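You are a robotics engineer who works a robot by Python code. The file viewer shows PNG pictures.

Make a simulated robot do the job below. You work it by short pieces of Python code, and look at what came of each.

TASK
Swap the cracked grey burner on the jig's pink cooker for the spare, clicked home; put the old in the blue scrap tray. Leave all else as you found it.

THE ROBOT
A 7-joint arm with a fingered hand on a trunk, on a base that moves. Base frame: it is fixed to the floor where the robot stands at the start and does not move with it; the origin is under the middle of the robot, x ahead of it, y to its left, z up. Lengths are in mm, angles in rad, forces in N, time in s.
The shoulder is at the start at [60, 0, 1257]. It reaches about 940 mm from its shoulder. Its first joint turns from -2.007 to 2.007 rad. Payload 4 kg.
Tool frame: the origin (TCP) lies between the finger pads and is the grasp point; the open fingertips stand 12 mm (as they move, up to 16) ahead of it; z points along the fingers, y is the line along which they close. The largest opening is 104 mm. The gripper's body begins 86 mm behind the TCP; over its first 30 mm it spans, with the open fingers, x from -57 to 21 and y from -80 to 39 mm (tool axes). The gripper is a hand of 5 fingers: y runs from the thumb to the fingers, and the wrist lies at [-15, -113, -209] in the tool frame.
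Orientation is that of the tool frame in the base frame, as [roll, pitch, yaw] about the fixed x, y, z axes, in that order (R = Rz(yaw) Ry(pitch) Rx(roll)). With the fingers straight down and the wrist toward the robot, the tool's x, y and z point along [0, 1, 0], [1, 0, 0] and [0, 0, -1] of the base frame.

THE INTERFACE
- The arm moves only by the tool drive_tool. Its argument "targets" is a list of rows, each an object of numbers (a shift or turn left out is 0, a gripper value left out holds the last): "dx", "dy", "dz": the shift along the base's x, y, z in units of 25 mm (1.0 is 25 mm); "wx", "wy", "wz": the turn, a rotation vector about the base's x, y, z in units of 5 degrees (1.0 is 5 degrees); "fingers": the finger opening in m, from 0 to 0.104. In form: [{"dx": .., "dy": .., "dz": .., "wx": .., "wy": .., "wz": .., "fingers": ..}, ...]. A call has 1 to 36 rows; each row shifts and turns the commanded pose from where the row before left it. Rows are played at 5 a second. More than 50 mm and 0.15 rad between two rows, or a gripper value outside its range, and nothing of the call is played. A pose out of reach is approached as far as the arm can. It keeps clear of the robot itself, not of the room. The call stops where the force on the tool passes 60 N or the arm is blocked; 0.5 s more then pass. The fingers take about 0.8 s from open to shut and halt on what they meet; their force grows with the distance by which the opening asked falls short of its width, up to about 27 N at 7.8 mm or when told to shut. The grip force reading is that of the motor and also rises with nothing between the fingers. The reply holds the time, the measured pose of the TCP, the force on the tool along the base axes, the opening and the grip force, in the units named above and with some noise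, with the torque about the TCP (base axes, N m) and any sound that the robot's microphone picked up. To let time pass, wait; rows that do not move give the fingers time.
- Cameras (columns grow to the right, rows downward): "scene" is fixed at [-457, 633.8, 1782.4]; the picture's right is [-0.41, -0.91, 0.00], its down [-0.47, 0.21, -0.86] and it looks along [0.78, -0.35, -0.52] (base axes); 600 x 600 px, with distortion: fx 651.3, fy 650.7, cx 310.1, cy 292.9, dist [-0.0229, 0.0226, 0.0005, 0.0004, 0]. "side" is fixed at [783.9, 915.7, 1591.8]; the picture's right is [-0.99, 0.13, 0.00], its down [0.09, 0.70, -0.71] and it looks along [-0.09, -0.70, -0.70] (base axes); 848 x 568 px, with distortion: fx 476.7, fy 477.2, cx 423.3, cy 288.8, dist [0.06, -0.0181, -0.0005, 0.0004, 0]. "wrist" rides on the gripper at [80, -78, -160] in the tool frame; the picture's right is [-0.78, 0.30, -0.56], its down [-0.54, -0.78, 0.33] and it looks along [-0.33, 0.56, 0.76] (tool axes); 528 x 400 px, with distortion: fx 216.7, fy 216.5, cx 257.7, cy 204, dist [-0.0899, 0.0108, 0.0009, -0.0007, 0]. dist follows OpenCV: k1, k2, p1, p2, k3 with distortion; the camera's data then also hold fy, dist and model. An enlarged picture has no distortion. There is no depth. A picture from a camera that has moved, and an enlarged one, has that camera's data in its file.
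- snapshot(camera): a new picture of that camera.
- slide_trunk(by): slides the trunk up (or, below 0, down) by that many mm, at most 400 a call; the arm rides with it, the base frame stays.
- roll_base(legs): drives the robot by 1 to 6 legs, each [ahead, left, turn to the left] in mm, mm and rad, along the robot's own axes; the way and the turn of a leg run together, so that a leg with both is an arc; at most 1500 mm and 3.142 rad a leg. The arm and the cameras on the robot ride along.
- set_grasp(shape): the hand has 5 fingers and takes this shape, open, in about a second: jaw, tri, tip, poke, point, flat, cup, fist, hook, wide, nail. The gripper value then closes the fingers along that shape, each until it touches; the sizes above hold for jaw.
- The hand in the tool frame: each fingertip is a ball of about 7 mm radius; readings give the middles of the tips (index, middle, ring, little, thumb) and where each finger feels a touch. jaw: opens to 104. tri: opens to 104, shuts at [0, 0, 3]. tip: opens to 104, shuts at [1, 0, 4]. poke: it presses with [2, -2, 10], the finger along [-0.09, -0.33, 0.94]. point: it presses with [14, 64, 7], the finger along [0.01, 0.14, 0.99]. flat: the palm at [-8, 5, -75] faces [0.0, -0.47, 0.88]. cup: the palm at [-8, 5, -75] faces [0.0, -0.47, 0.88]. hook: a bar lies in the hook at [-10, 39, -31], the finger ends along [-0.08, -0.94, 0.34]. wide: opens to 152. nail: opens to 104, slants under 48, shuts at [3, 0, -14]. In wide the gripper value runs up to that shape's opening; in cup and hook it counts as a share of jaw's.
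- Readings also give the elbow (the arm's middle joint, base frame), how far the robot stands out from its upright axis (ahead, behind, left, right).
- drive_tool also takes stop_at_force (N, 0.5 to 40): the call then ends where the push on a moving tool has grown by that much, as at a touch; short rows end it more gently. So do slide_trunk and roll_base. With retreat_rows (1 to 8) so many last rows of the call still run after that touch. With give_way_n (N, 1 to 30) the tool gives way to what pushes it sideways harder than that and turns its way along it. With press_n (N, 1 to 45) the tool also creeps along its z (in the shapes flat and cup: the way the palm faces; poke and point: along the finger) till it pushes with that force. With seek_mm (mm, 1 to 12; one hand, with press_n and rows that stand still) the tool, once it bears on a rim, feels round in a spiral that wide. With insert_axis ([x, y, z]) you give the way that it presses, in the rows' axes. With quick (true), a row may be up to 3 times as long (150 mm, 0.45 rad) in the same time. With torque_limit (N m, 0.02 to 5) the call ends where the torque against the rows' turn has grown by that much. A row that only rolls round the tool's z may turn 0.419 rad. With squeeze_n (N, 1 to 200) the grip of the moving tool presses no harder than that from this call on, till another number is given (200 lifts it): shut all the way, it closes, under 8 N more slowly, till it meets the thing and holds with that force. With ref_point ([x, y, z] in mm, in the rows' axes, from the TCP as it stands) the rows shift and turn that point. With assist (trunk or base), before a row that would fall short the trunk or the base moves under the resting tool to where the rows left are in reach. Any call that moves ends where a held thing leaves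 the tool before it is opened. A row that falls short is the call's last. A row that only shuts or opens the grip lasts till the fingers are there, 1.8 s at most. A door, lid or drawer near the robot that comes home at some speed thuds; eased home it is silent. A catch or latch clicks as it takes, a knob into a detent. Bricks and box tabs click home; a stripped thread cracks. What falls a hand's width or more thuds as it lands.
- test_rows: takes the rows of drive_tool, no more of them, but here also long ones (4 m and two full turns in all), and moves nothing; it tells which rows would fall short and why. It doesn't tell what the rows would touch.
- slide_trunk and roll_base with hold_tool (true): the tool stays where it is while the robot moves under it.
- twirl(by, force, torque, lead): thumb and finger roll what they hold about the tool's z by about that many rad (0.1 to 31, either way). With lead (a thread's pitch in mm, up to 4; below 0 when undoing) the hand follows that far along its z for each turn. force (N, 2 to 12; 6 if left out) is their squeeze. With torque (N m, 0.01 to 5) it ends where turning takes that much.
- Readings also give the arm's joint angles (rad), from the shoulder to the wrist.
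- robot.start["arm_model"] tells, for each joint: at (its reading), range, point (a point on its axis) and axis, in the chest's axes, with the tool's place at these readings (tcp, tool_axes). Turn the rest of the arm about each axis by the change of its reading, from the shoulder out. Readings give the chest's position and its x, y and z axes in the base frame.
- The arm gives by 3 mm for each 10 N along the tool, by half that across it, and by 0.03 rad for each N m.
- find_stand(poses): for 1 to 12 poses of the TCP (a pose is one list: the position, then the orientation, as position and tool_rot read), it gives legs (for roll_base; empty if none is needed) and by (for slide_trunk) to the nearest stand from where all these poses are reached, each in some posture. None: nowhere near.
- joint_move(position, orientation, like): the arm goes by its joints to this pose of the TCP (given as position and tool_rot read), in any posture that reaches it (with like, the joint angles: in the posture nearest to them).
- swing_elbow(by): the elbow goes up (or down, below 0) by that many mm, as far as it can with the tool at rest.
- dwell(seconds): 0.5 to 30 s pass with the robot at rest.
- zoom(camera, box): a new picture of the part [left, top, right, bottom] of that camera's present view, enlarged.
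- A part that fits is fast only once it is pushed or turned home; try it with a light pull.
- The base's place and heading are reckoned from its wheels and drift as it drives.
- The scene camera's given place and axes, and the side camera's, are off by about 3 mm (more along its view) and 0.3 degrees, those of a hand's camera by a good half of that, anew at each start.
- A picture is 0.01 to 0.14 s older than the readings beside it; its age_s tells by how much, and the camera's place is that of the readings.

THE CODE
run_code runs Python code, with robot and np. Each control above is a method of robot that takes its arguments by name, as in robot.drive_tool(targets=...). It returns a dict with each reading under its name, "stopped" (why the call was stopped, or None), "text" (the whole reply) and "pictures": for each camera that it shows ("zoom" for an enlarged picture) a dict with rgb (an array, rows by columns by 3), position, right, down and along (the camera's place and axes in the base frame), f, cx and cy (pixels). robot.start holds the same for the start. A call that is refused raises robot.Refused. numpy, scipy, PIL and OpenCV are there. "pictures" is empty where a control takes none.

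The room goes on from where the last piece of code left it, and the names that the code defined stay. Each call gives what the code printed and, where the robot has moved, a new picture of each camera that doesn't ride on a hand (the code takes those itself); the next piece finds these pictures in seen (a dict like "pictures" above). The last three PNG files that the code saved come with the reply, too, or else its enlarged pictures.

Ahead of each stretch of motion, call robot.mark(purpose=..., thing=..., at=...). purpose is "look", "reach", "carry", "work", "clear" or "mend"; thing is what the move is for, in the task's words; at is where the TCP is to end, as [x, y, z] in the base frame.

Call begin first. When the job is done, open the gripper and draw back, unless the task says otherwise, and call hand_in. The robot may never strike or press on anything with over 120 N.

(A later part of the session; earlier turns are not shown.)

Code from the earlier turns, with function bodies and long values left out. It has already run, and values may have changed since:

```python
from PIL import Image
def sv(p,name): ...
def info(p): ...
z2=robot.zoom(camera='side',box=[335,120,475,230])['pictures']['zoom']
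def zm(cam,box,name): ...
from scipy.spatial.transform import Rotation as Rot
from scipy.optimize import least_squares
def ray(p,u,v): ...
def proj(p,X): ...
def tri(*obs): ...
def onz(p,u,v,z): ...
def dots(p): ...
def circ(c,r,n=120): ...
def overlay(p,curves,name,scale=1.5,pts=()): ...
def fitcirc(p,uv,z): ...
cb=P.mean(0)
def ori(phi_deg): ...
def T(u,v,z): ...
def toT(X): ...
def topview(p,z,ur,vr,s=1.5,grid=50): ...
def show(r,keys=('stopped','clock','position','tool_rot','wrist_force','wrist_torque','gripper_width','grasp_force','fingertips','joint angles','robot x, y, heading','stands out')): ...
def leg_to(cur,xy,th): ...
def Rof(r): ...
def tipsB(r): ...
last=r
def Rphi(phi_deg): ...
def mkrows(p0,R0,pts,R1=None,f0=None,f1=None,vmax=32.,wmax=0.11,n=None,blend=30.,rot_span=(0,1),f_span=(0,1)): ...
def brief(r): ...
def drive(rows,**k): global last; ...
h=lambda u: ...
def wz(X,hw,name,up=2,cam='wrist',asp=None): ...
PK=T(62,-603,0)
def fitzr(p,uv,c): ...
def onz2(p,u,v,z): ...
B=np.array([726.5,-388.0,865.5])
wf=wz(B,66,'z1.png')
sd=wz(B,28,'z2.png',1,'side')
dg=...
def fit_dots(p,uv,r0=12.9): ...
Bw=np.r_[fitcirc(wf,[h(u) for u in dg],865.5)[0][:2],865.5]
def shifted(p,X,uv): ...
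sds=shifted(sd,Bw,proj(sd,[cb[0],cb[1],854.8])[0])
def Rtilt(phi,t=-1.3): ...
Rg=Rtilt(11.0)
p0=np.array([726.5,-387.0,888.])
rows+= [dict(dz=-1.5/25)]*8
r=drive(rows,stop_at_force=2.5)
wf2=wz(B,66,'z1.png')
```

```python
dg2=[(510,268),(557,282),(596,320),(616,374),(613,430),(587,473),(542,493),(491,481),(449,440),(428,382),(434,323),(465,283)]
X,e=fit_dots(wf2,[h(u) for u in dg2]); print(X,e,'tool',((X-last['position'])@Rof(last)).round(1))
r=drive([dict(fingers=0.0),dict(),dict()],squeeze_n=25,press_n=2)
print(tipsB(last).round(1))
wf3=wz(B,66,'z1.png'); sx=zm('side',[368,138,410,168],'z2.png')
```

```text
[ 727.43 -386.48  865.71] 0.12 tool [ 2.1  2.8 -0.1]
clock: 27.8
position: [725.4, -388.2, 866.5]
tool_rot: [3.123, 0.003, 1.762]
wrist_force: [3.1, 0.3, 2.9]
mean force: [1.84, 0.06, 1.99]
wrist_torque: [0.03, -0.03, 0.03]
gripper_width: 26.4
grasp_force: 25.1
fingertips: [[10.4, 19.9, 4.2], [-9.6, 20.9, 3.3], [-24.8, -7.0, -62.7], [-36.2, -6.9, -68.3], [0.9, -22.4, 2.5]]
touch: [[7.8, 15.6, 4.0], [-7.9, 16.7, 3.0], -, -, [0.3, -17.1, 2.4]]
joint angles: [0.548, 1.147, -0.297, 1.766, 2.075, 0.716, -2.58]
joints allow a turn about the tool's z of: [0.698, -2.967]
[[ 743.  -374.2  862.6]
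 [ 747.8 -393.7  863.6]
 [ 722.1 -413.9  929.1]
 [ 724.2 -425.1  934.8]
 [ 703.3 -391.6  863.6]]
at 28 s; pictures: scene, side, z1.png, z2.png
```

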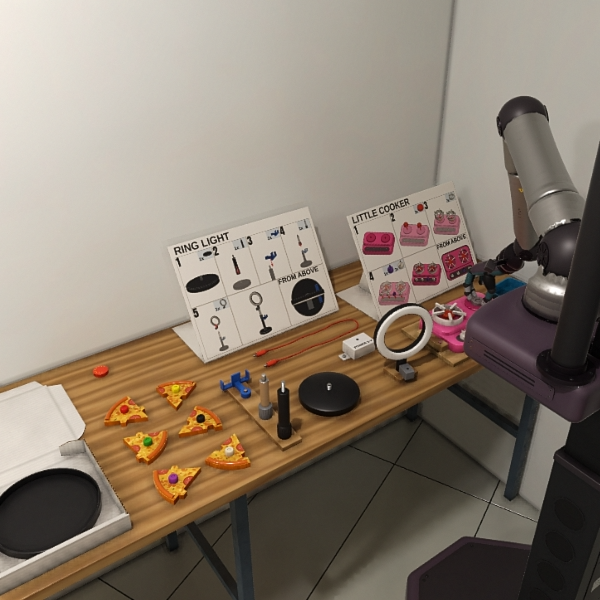

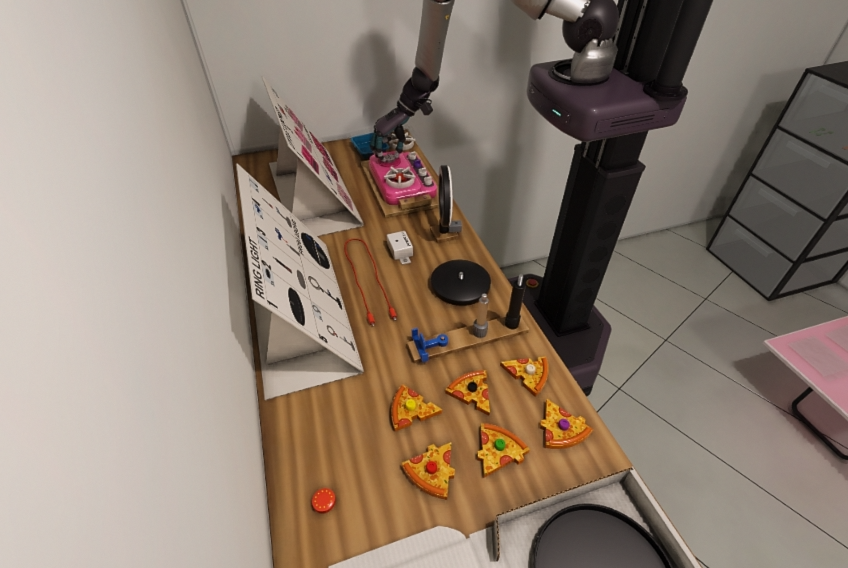

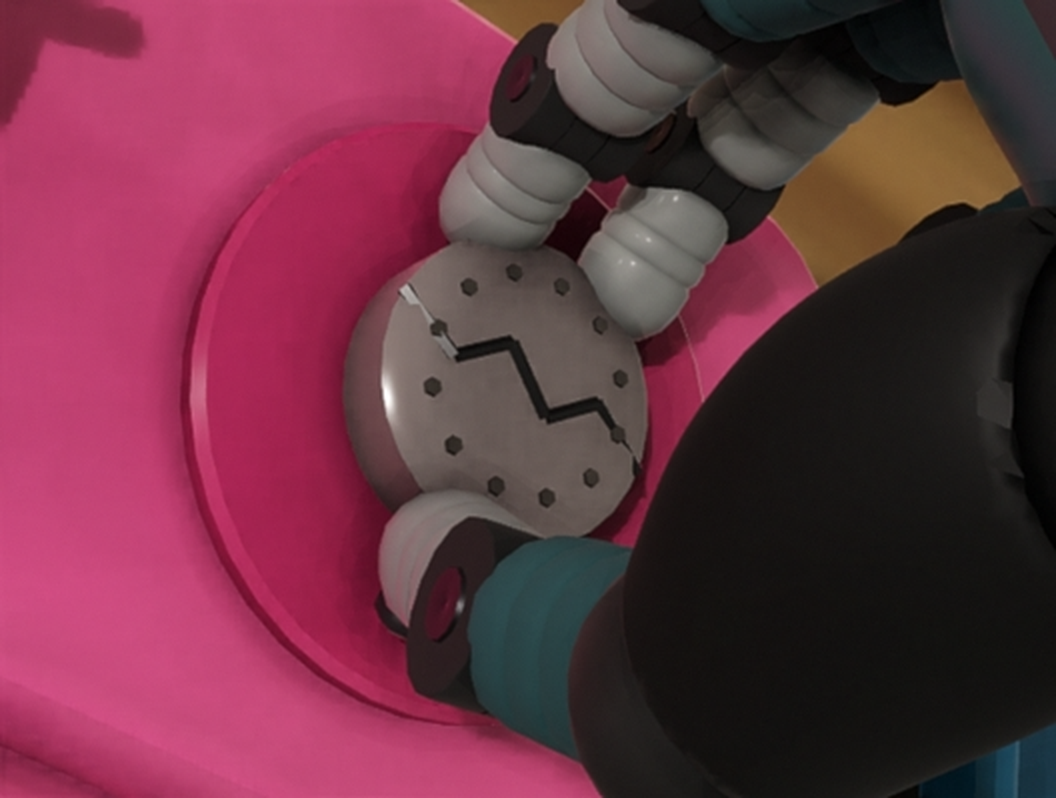

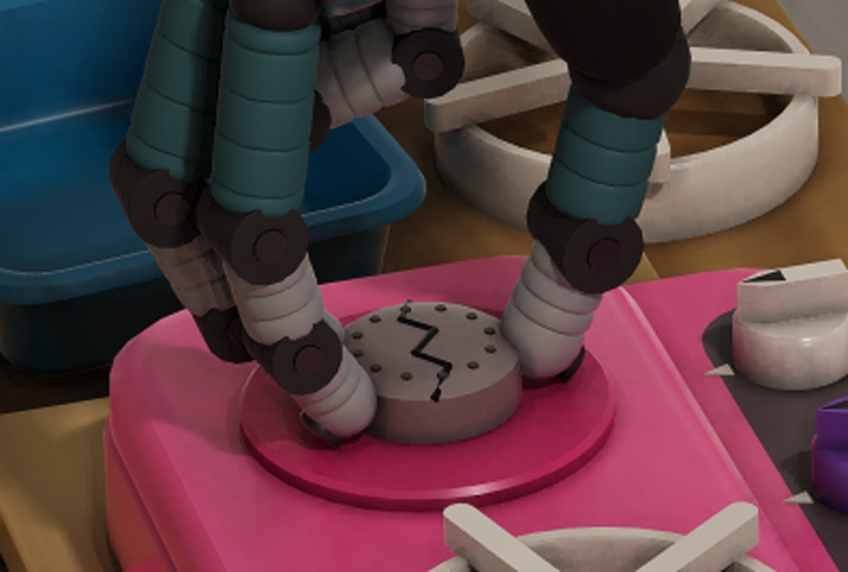

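```python
robot.mark(purpose='work',thing='cracked grey burner',at=[725.5,-388.2,888])
r=drive([dict(dz=1.5/25)]*6+[dict(dz=3/25),dict(dz=4/25),dict(dz=5/25)],stop_at_force=32)
wf4=wz(B+[0,0,10],66,'z1.png'); sx=zm('side',[368,138,410,168],'z2.png')
```

```text
clock: 30.1
position: [726.5, -388.2, 885.4]
tool_rot: [3.123, 0.003, 1.76]
wrist_force: [0.0, -0.5, -0.2]
wrist_torque: [-0.03, -0.02, 0.02]
gripper_width: 25.8
grasp_force: 25.2
fingertips: [[8.5, 19.8, 4.9], [-8.6, 19.2, 4.4], [-24.4, -4.0, -64.9], [-37.1, -5.5, -71.1], [-0.7, -21.5, 1.2]]
touch: [[6.6, 16.2, 4.1], [-7.4, 17.0, 3.8], -, -, [-0.1, -16.4, 1.4]]
joint angles: [0.543, 1.093, -0.304, 1.794, 2.035, 0.705, -2.543]
joints allow a turn about the tool's z of: [0.698, -2.967]
heard: pop
at 30 s; pictures: scene, side, z1.png, z2.png
```

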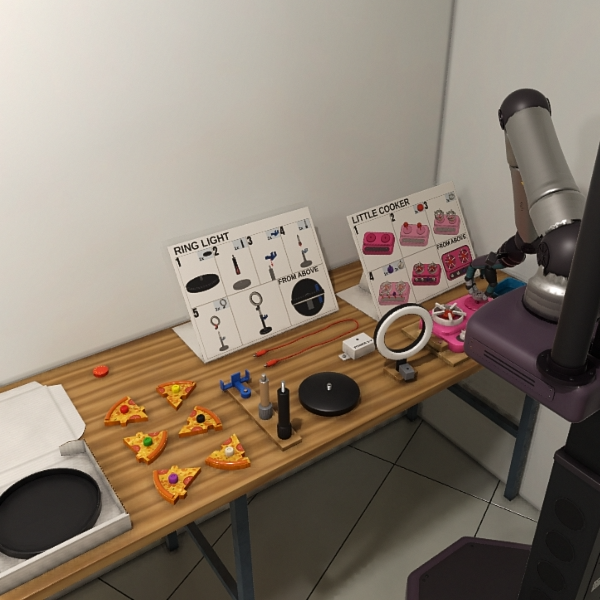

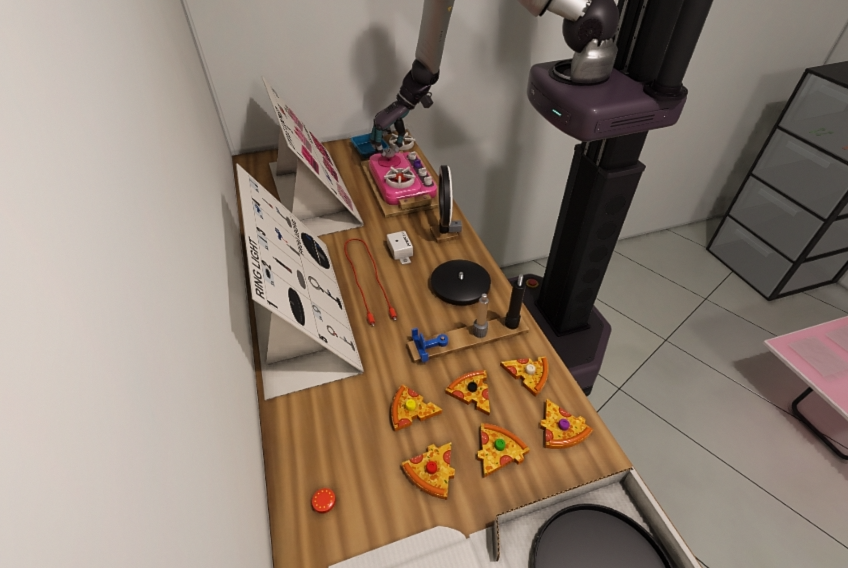

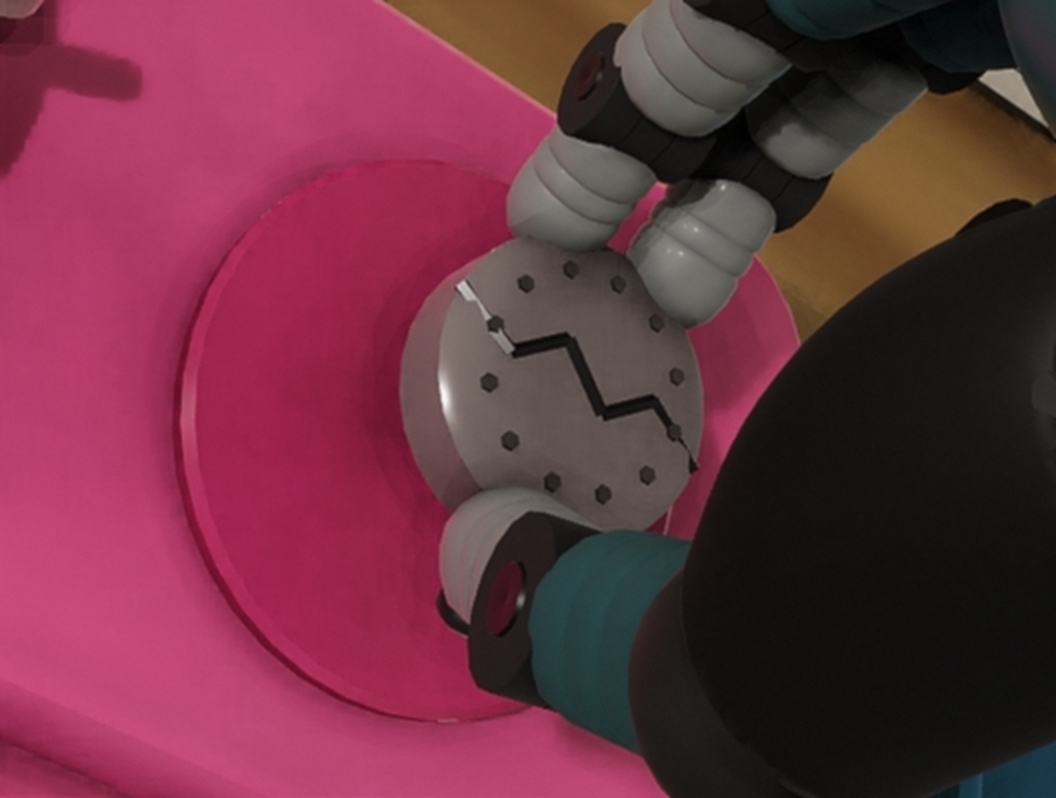

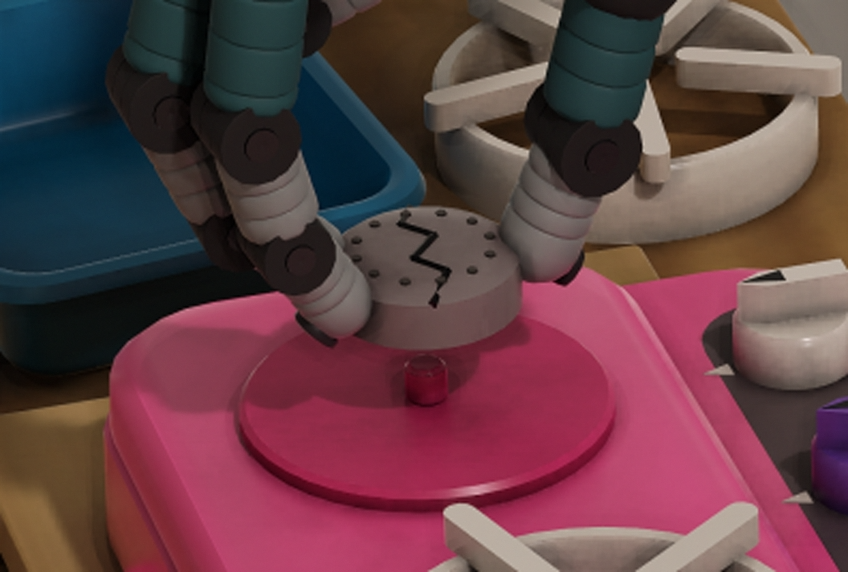

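```python
ref_w=wf4; ref_s=sx; ref_pose=dict(pos=np.array(last['position']),R=Rof(last))
ref_sc=zm('scene',[455,268,505,318],'z2.png')
dg4=[(571,269),(618,284),(657,323),(677,376),(674,431),(647,475),(603,494),(552,481),(510,440),(489,382),(495,324),(526,284)]
X,e=fit_dots(wf4,[h(u) for u in dg4]); print(X,e,'tool',((X-last['position'])@Rof(last)).round(1))
OFF=np.array([726.5-cb[0],-388-cb[1],10.7]); print(OFF)
def armframe(p,off):
    q=dict(p); q['position']=np.array(p['position'])+off; return q
topview(armframe(z2,OFF),827,(80,260),(-700,-500),4,grid=20).save('z1.png')
```

```text
[ 726.53 -388.44  886.39] 0.12 tool [-0.2  0.  -1. ]
[ 3.72  6.76 10.7 ]
at 30 s; pictures: z2.png, z1.png
```

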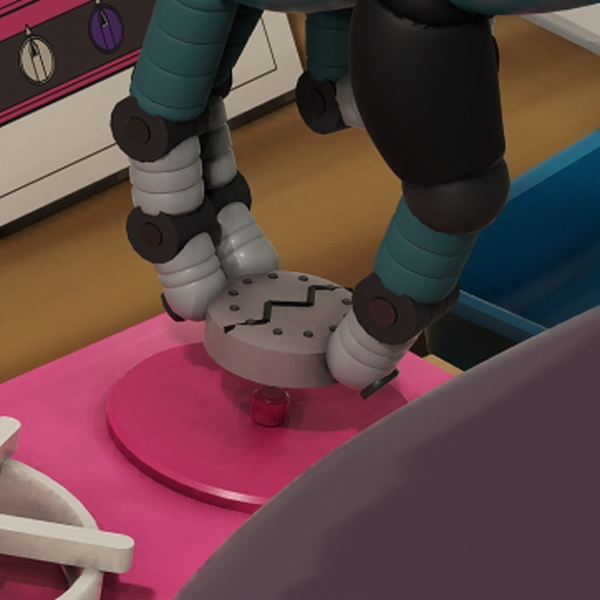

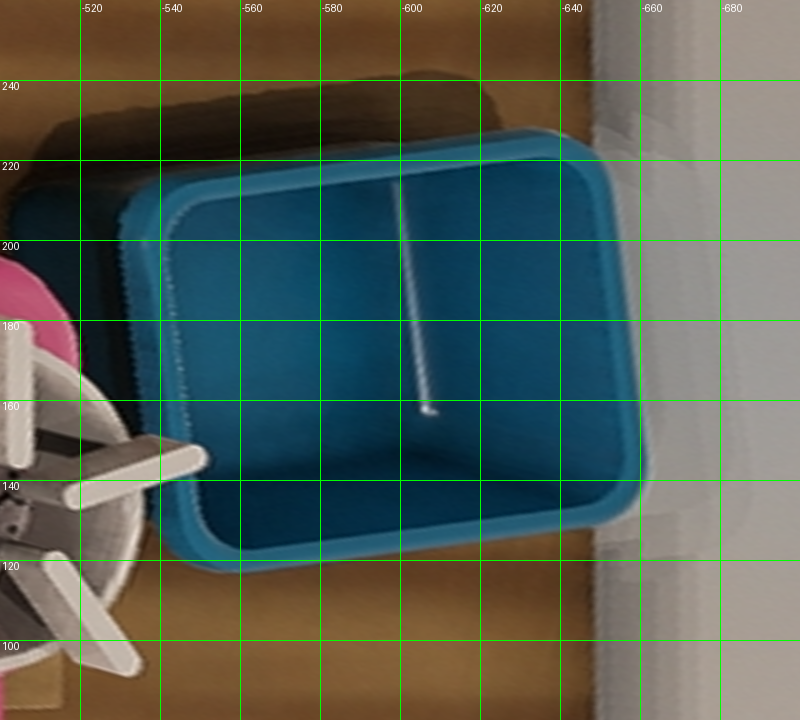

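```python
Rt=Rtilt(-38); TR=T(172,-599,0)-3*Rphi(-38)[:,1]; print(TR)
robot.mark(purpose='carry',thing='cracked grey burner to the blue scrap tray',at=[float(TR[0]),float(TR[1]),815])
p0=np.array([726.0,-388.2,886.])
rows=mkrows(p0,Rof(last),[[p0[0]+8,p0[1]-25,902],[TR[0],TR[1],898],[TR[0],TR[1],836]],Rt,blend=40,rot_span=(0.0,0.85),wmax=0.13)
t=robot.test_rows(targets=rows)['text']; print(len(rows),t); assert t.startswith('every row')
r=drive(rows)
wt=wz([TR[0],TR[1],820],110,'z1.png'); sx=zm('side',[345,120,399,162],'z2.png')
```

```text
[ 7.78770432e+02 -5.53328551e+02 -3.67394040e-16]
12 every row is in reach
fingertips at the last pose, as now bent (base frame): [[799.0, -559.0, 832.0], [789.0, -573.0, 832.0], [758.0, -570.0, 901.0], [749.0, -578.0, 906.0], [761.0, -540.0, 833.0]]
clock: 33.0
position: [777.0, -553.6, 835.5]
tool_rot: [3.116, 0.002, 0.914]
wrist_force: [0.1, -0.5, -0.3]
wrist_torque: [0.03, 0.01, 0.0]
gripper_width: 25.5
grasp_force: 25.4
fingertips: [[8.7, 18.9, 4.0], [-8.6, 19.2, 4.4], [-24.4, -4.0, -64.9], [-37.1, -5.5, -71.1], [1.2, -22.0, 2.3]]
touch: [[7.9, 16.5, 3.9], [-6.8, 16.5, 3.9], -, -, [1.4, -16.4, 2.2]]
joint angles: [0.583, 1.337, -0.379, 1.381, 2.48, 0.288, -2.131]
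joints allow a turn about the tool's z of: [2.094, -1.92]
at 33 s; pictures: scene, side, z1.png, z2.png
```

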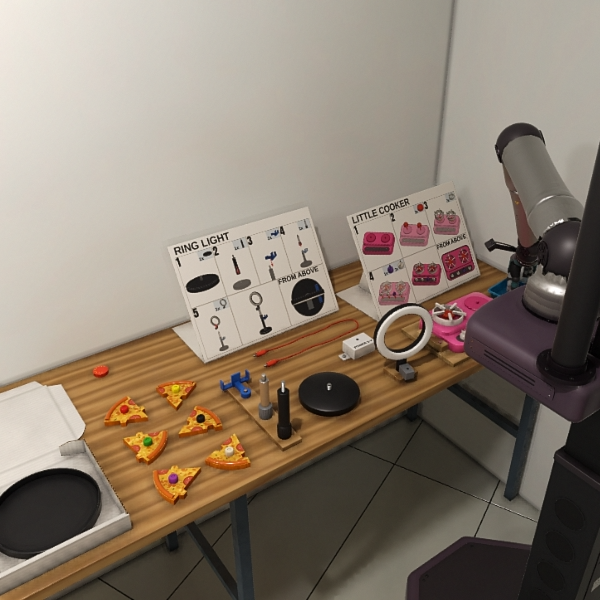

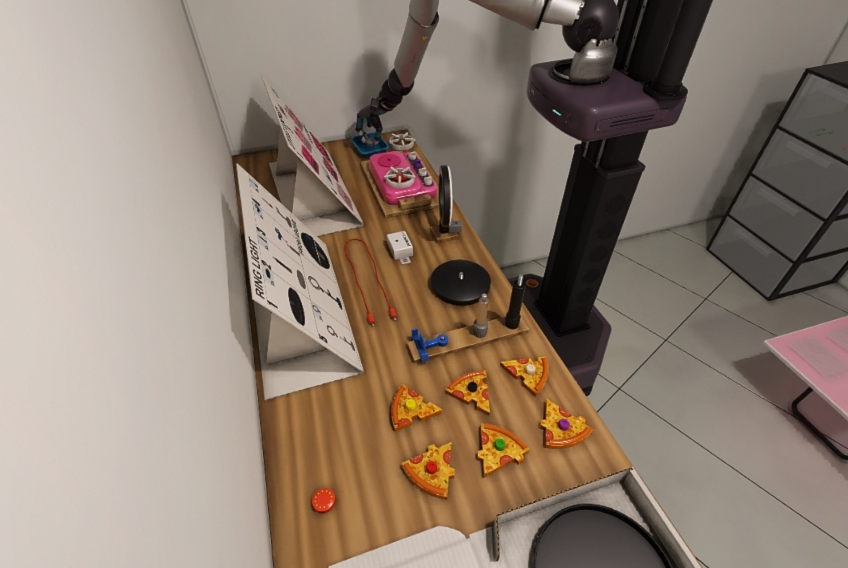

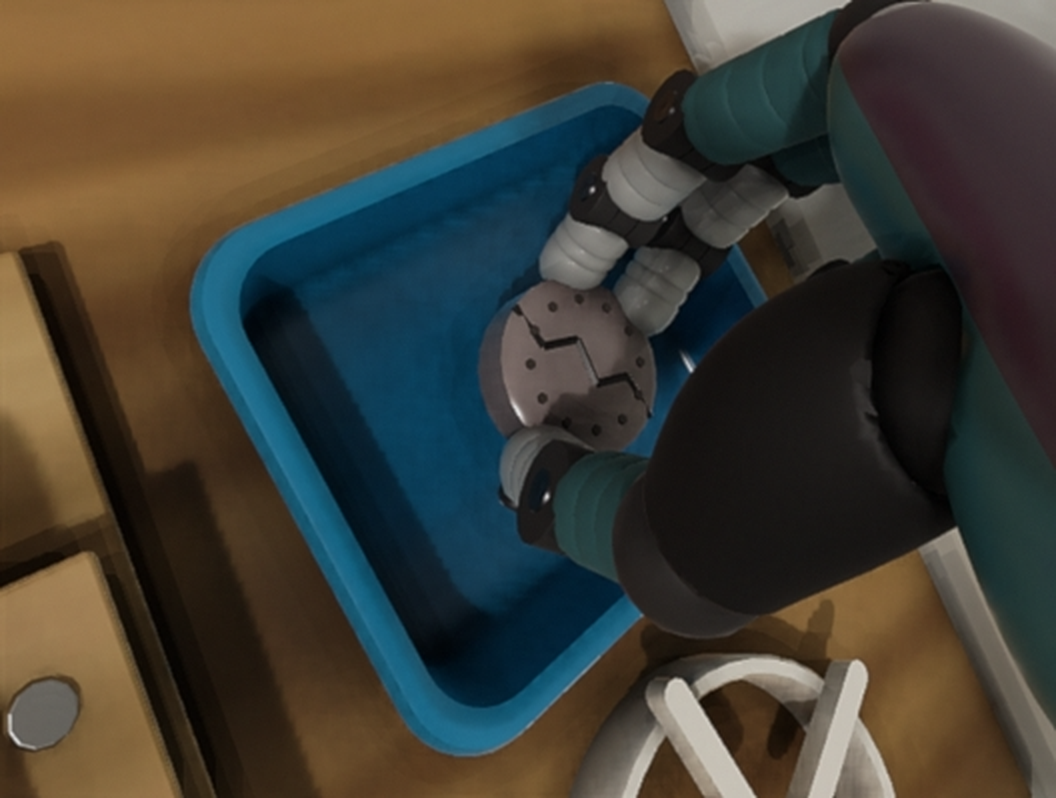

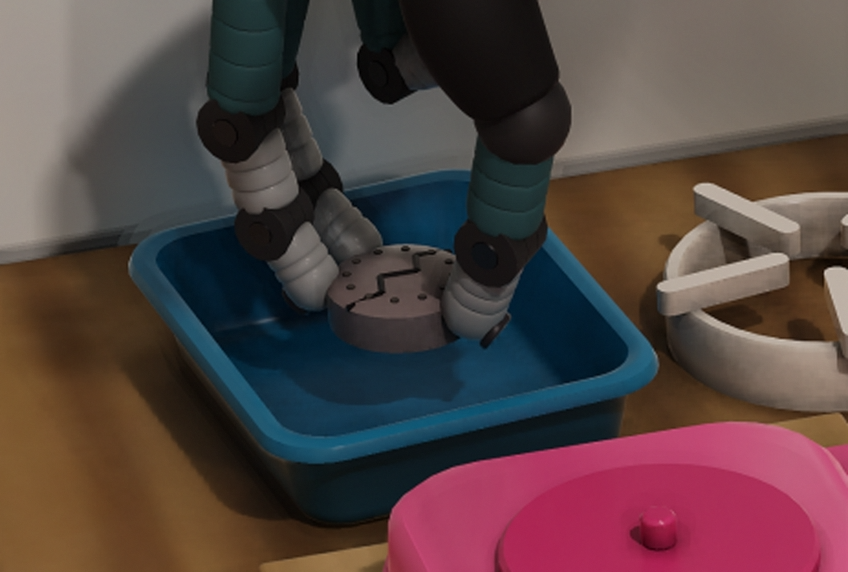

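```python
r=drive([dict(dz=-5/25)]*3+[dict(dz=-2/25)]*7,stop_at_force=2.5)
assert r['stopped'] and r['position'][2]<819, r['position']
robot.mark(purpose='clear',thing='cracked grey burner in the blue scrap tray',at=[float(TR[0]),float(TR[1]),900])
r=drive([dict(fingers=0.038),dict(dz=0.5/25,fingers=0.044),dict()])
wt=wz([TR[0],TR[1],815],110,'z1.png'); sx=zm('side',[345,120,399,162],'z2.png')
```

```text
clock: 35.2
position: [778.0, -552.9, 815.7]
tool_rot: [3.116, 0.002, 0.914]
wrist_force: [-0.8, -0.9, 1.3]
wrist_torque: [0.03, -0.03, 0.02]
gripper_width: 25.5
grasp_force: 25.3
fingertips: [[8.7, 18.9, 4.0], [-8.6, 19.2, 4.4], [-24.4, -4.0, -64.9], [-37.1, -5.5, -71.1], [1.2, -22.0, 2.3]]
touch: [[7.7, 15.0, 4.0], [-6.7, 16.2, 4.2], -, -, [0.9, -17.9, 3.1]]
joint angles: [0.571, 1.396, -0.4, 1.34, 2.505, 0.304, -2.117]
joints allow a turn about the tool's z of: [1.92, -1.745]
stopped in row 9: the force on the tool changed by as much as was asked; the commanded pose now lies on the row's line, as far along as the tool got
clock: 37.0
position: [777.9, -552.7, 816.2]
tool_rot: [3.119, 0.003, 0.912]
wrist_force: [0.0, 0.4, 2.4]
wrist_torque: [0.07, 0.07, -0.01]
gripper_width: 44.9
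grasp_force: 0.1
fingertips: [[9.1, 28.9, 4.5], [-8.4, 29.6, 4.2], [-25.0, -7.2, -55.9], [-35.4, -8.1, -62.0], [0.2, -33.5, 3.2]]
touch: [-, -, -, -, [3.1, -36.2, 11.9]]
joint angles: [0.572, 1.395, -0.398, 1.34, 2.501, 0.302, -2.117]
joints allow a turn about the tool's z of: [1.92, -1.745]
at 37 s; pictures: scene, side, z1.png, z2.png
```

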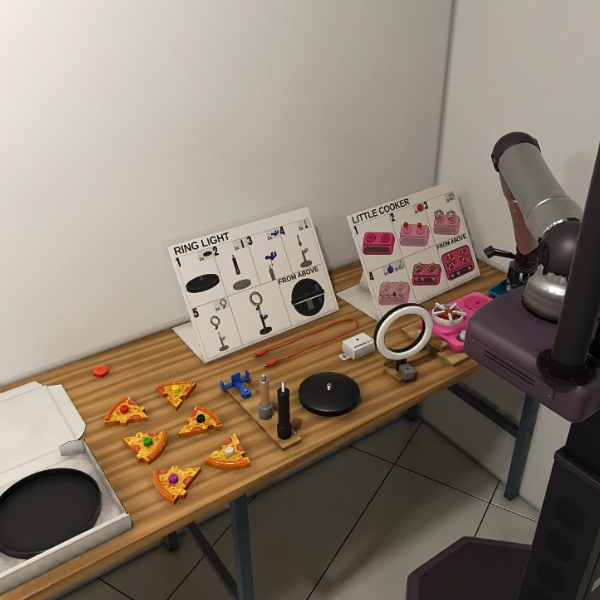

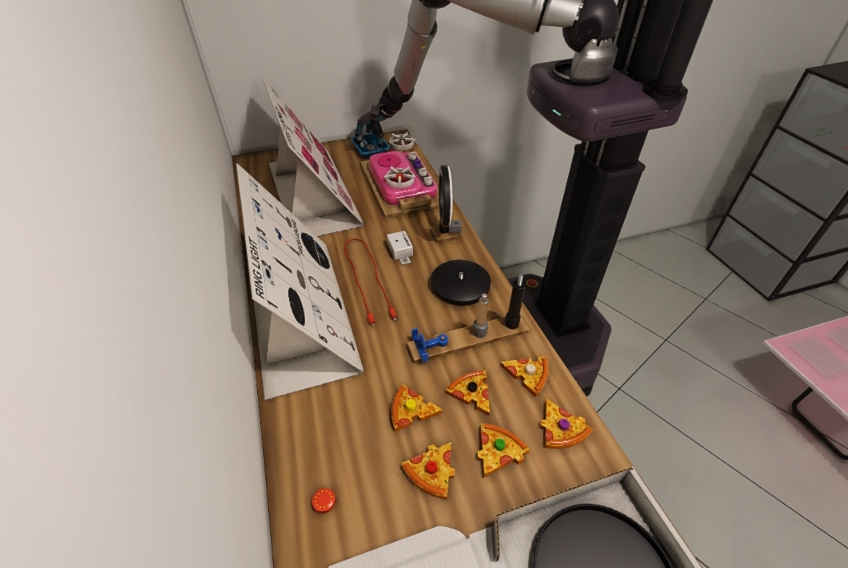

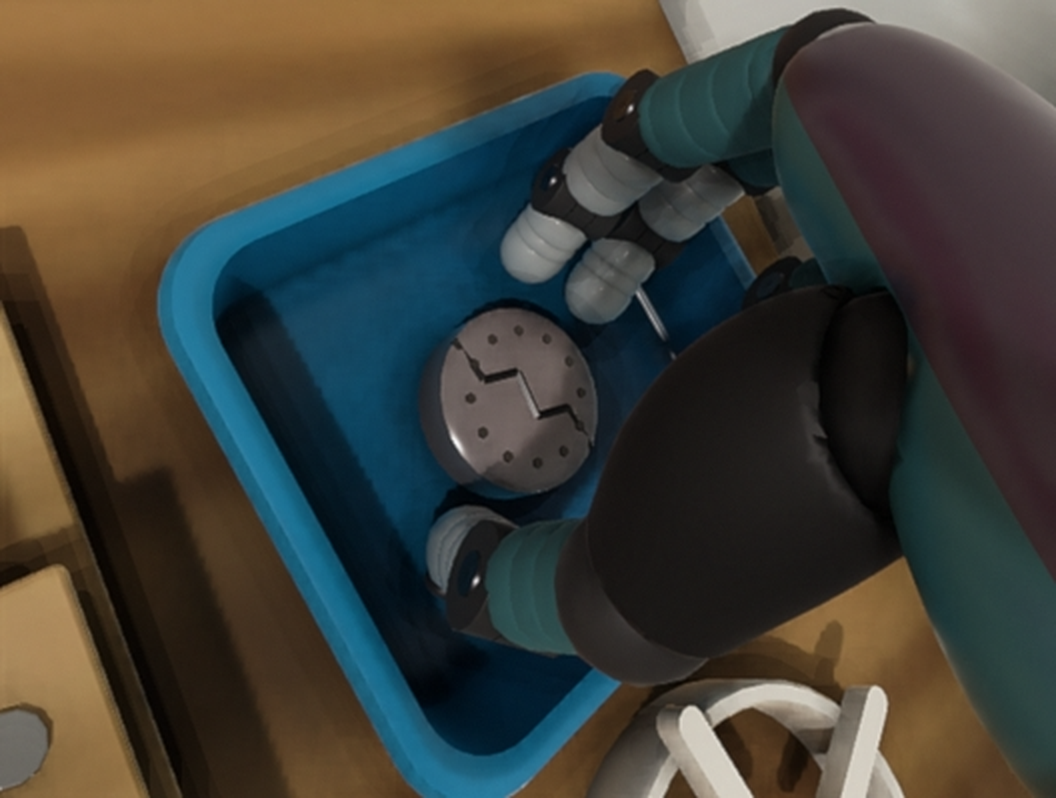

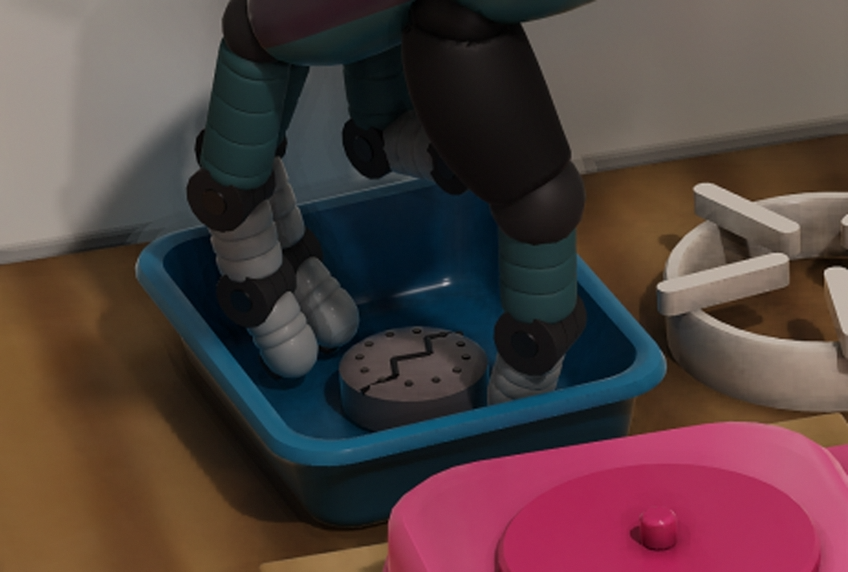

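```python
TV=T(170,-290,1065)
p0=np.array([778.0,-553.0,816.])
rows=mkrows(p0,Rof(last),[[p0[0],p0[1],945],TV],Rtilt(11.3),blend=70,rot_span=(0.2,1.0),wmax=0.13,vmax=40)
t=robot.test_rows(targets=rows)['text']; print(len(rows),t); assert t.startswith('every row')
robot.mark(purpose='clear',thing='cracked grey burner in the blue scrap tray',at=[float(x) for x in TV])
r=drive(rows); print(r['robot x, y, heading'],r['stands out'],r['elbow'])
standA=list(r['robot x, y, heading'])
sx=zm('side',[345,125,425,185],'z2.png')
SP=np.array([905.6,582.4,800.8])+[3.5,8,10.7]
SB=T(-290,440,0); print(SB,toT(SP),leg_to(standA,SB,standA[2]))
print(robot.find_stand(poses=[[*SP]+ori(11.3)])['text'])
```

```text
15 every row is in reach
fingertips at the last pose, as now bent (base frame): [[747.0, -238.0, 1061.0], [751.0, -256.0, 1061.0], [717.0, -279.0, 1120.0], [718.0, -290.0, 1126.0], [688.0, -259.0, 1060.0]]
clock: 41.3
position: [721.5, -252.7, 1065.7]
tool_rot: [3.115, -0.003, 1.763]
wrist_force: [-0.4, -0.7, -0.3]
wrist_torque: [0.01, 0.01, 0.0]
gripper_width: 43.6
grasp_force: 0.2
fingertips: [[9.1, 28.9, 4.5], [-8.4, 29.6, 4.2], [-25.0, -7.0, -55.1], [-35.4, -8.1, -62.0], [0.1, -30.4, 3.8]]
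joint angles: [0.442, 0.471, -0.047, 2.117, 1.773, 0.316, -2.149]
joints allow a turn about the tool's z of: [6.283, -3.491]
[215.0, -211.2, 0.199] [548.0, 276.0, 276.0, 276.0] [432.5, -233.6, 1570.3]
[129.37215883 376.58135206   0.        ] [516.2 501.1 811.5] [32.26004979627126, 593.1090407308521, 0.0]
legs: [[225.0, 225.0, 0.0], [0.0, 0.0, 0.262]]
by: -200.0
at 41 s; pictures: scene, side, z2.png
```

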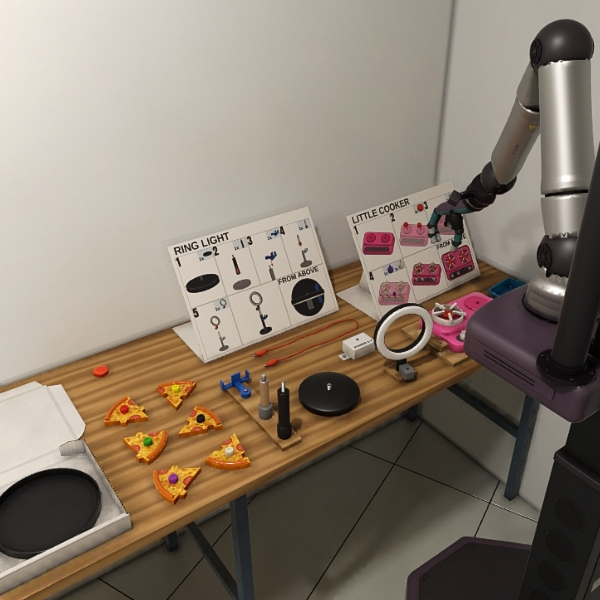

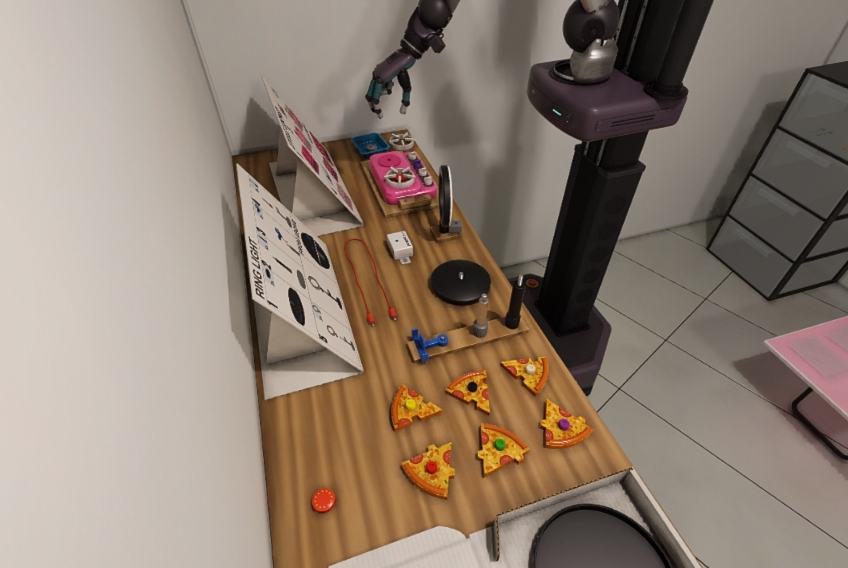

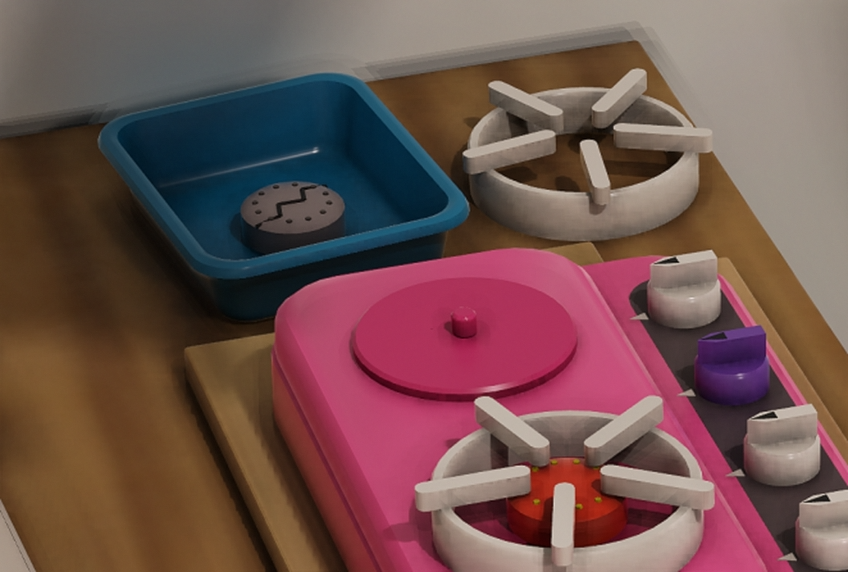

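```python
pg=zm('side',[376,150,404,170],'z3.png')
robot.mark(purpose='reach',thing='spare red burner',at=[float(SP[0]),float(SP[1]),812])
last=robot.roll_base(legs=[leg_to(standA,SB,standA[2])]); print(last['text'])
w2=robot.snapshot(camera='wrist')['pictures']['wrist']; Image.fromarray(w2['rgb']).resize((1056,800),Image.LANCZOS).save('z1.png'); print(proj(w2,SP))
rows=mkrows(last['position'],Rof(last),[[SP[0]-3,SP[1],1010]],Rtilt(11.3),vmax=42)
print(len(rows),robot.test_rows(targets=rows)['text'])
```

```text
clock: 44.8
position: [632.0, 331.9, 1065.4]
tool_rot: [3.116, -0.007, 1.755]
wrist_force: [0.3, 0.4, 0.1]
wrist_torque: [0.02, 0.01, -0.01]
gripper_width: 43.6
grasp_force: 0.1
shape: tri
fingertips: [[9.1, 28.9, 4.5], [-8.4, 29.6, 4.2], [-25.0, -7.0, -55.1], [-35.4, -8.1, -62.0], [0.1, -30.4, 3.8]]
joint angles: [0.44, 0.473, -0.049, 2.117, 1.778, 0.318, -2.155]
elbow: [340.2, 353.1, 1570.3]
trunk travel left (down, up): [-838.0, 152.0]
robot x, y, heading: [129.4, 384.9, 0.185]
stands out: [547.0, 276.0, 276.0, 276.0]
chest position: [130.0, 382.5, 1257.9]
chest axes: [[0.9816, 0.1911, -0.001], [-0.1911, 0.9816, 0.0004], [0.001, -0.0002, 1.0]]
[[167.52494591 108.37315065]]
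13 every row is in reach
fingertips at the last pose, as now bent (base frame): [[932.0, 607.0, 1006.0], [935.0, 589.0, 1006.0], [902.0, 566.0, 1064.0], [903.0, 555.0, 1071.0], [876.0, 586.0, 1005.0]]
at 45 s; pictures: scene, side, z3.png, z1.png
```

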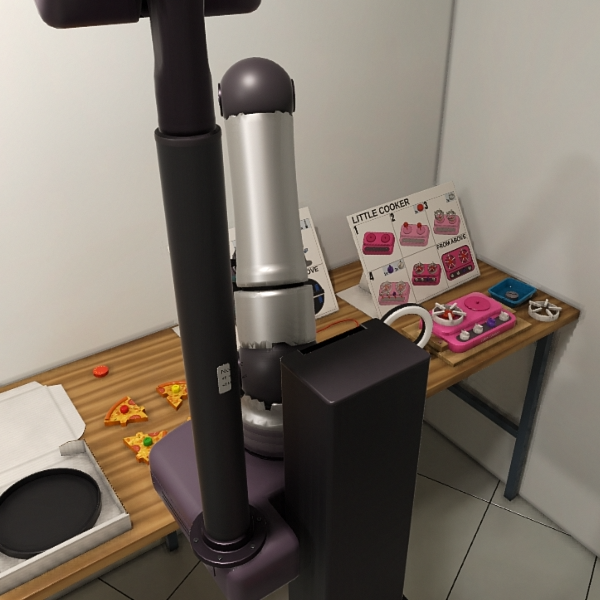

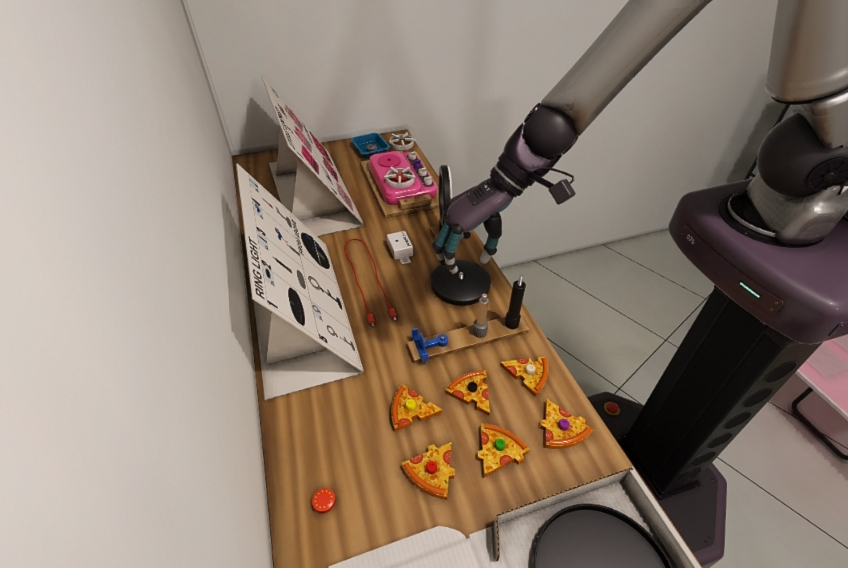

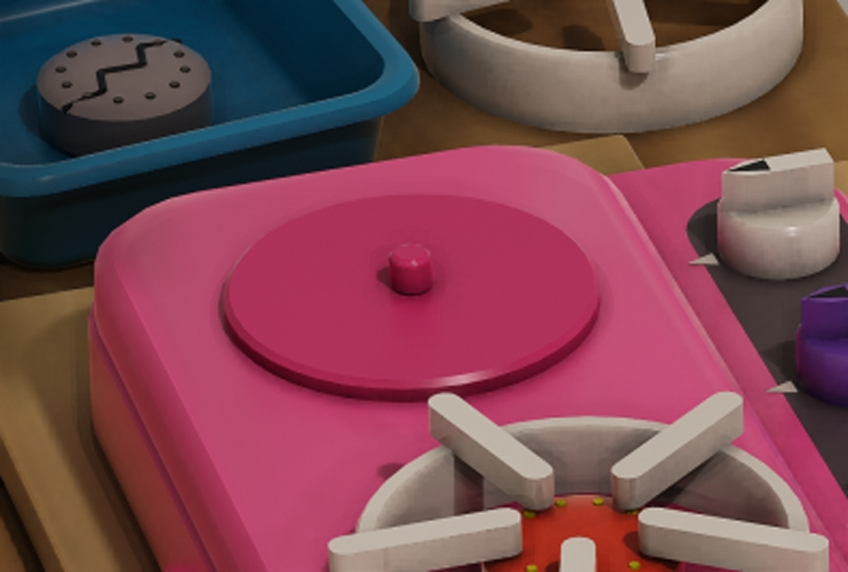

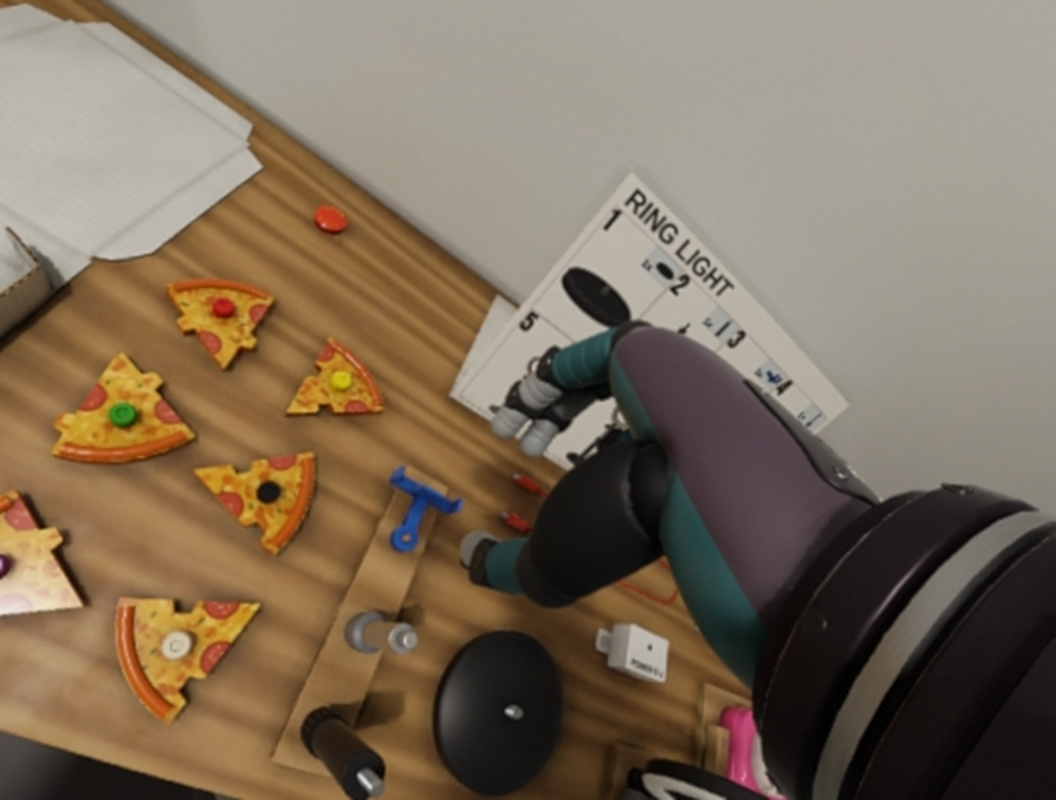

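```python
w3=wz(SP,24,'z3.png',1)
a=w3['rgb'].astype(int); m=(a[...,0]>130)&(a[...,1]<80)&(a[...,2]<60)&(a[...,0]>2.6*a[...,1]); vv,uu=np.nonzero(m); print(uu.mean(),vv.mean(),len(uu))
S1=onz(w3,uu.mean(),vv.mean(),805.5); print(S1,toT(S1))
print('rear edge',toT(onz(w2,*h((400,210)),800)),toT(onz(w2,*h((200,57)),800)))
tgt=np.array([S1[0]-2.5,S1[1]-2.5,1000.])
assert np.linalg.norm(tgt[:2]-SP[:2])<20
rows=mkrows(last['position'],Rof(last),[tgt],Rtilt(11.0),vmax=42)
for q in rows: q['fingers']=0.047
t=robot.test_rows(targets=rows)['text']; print(t); assert t.startswith('every row')
r=drive(rows)
last=robot.slide_trunk(by=-140); brief(last)
w4=wz(SP,50,'z1.png'); sx=wz(SP+[0,0,20],75,'z2.png',1,'side')
```

```text
251.17451753475825 214.6762122155357 14457
[907.8 594.6 805.5] [515.7 505.5 805.5]
rear edge [610.1 453.8 800. ] [619.9 758.  800. ]
every row is in reach
fingertips at the last pose, as now bent (base frame): [[931.0, 608.0, 996.0], [934.0, 590.0, 996.0], [901.0, 567.0, 1054.0], [902.0, 556.0, 1061.0], [875.0, 587.0, 995.0]]
clock: 47.8
position: [902.5, 592.4, 1000.2]
tool_rot: [3.121, 0.005, 1.766]
wrist_force: [-0.2, -0.1, -0.4]
wrist_torque: [0.0, 0.01, 0.01]
gripper_width: 45.8
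grasp_force: 0.0
fingertips: [[9.0, 31.2, 3.6], [-8.8, 30.8, 4.2], [-25.0, -7.0, -55.1], [-35.4, -8.1, -62.0], [0.2, -31.5, 2.9]]
joint angles: [0.201, 1.264, 0.63, 0.939, 2.012, -0.518, -2.461]
joints allow a turn about the tool's z of: [1.047, -0.175]
clock: 50.1
position: [902.8, 592.4, 860.1]
tool_rot: [3.119, 0.003, 1.766]
wrist_force: [0.3, 0.0, 0.8]
wrist_torque: [-0.05, -0.01, -0.01]
gripper_width: 45.8
grasp_force: 0.0
fingertips: [[9.0, 31.2, 3.6], [-8.8, 30.8, 4.2], [-25.0, -7.0, -55.1], [-35.4, -8.1, -62.0], [0.2, -31.5, 2.9]]
joint angles: [0.19, 1.258, 0.6, 0.937, 2.051, -0.508, -2.475]
at 50 s; pictures: scene, side, z3.png, z1.png, z2.png
```

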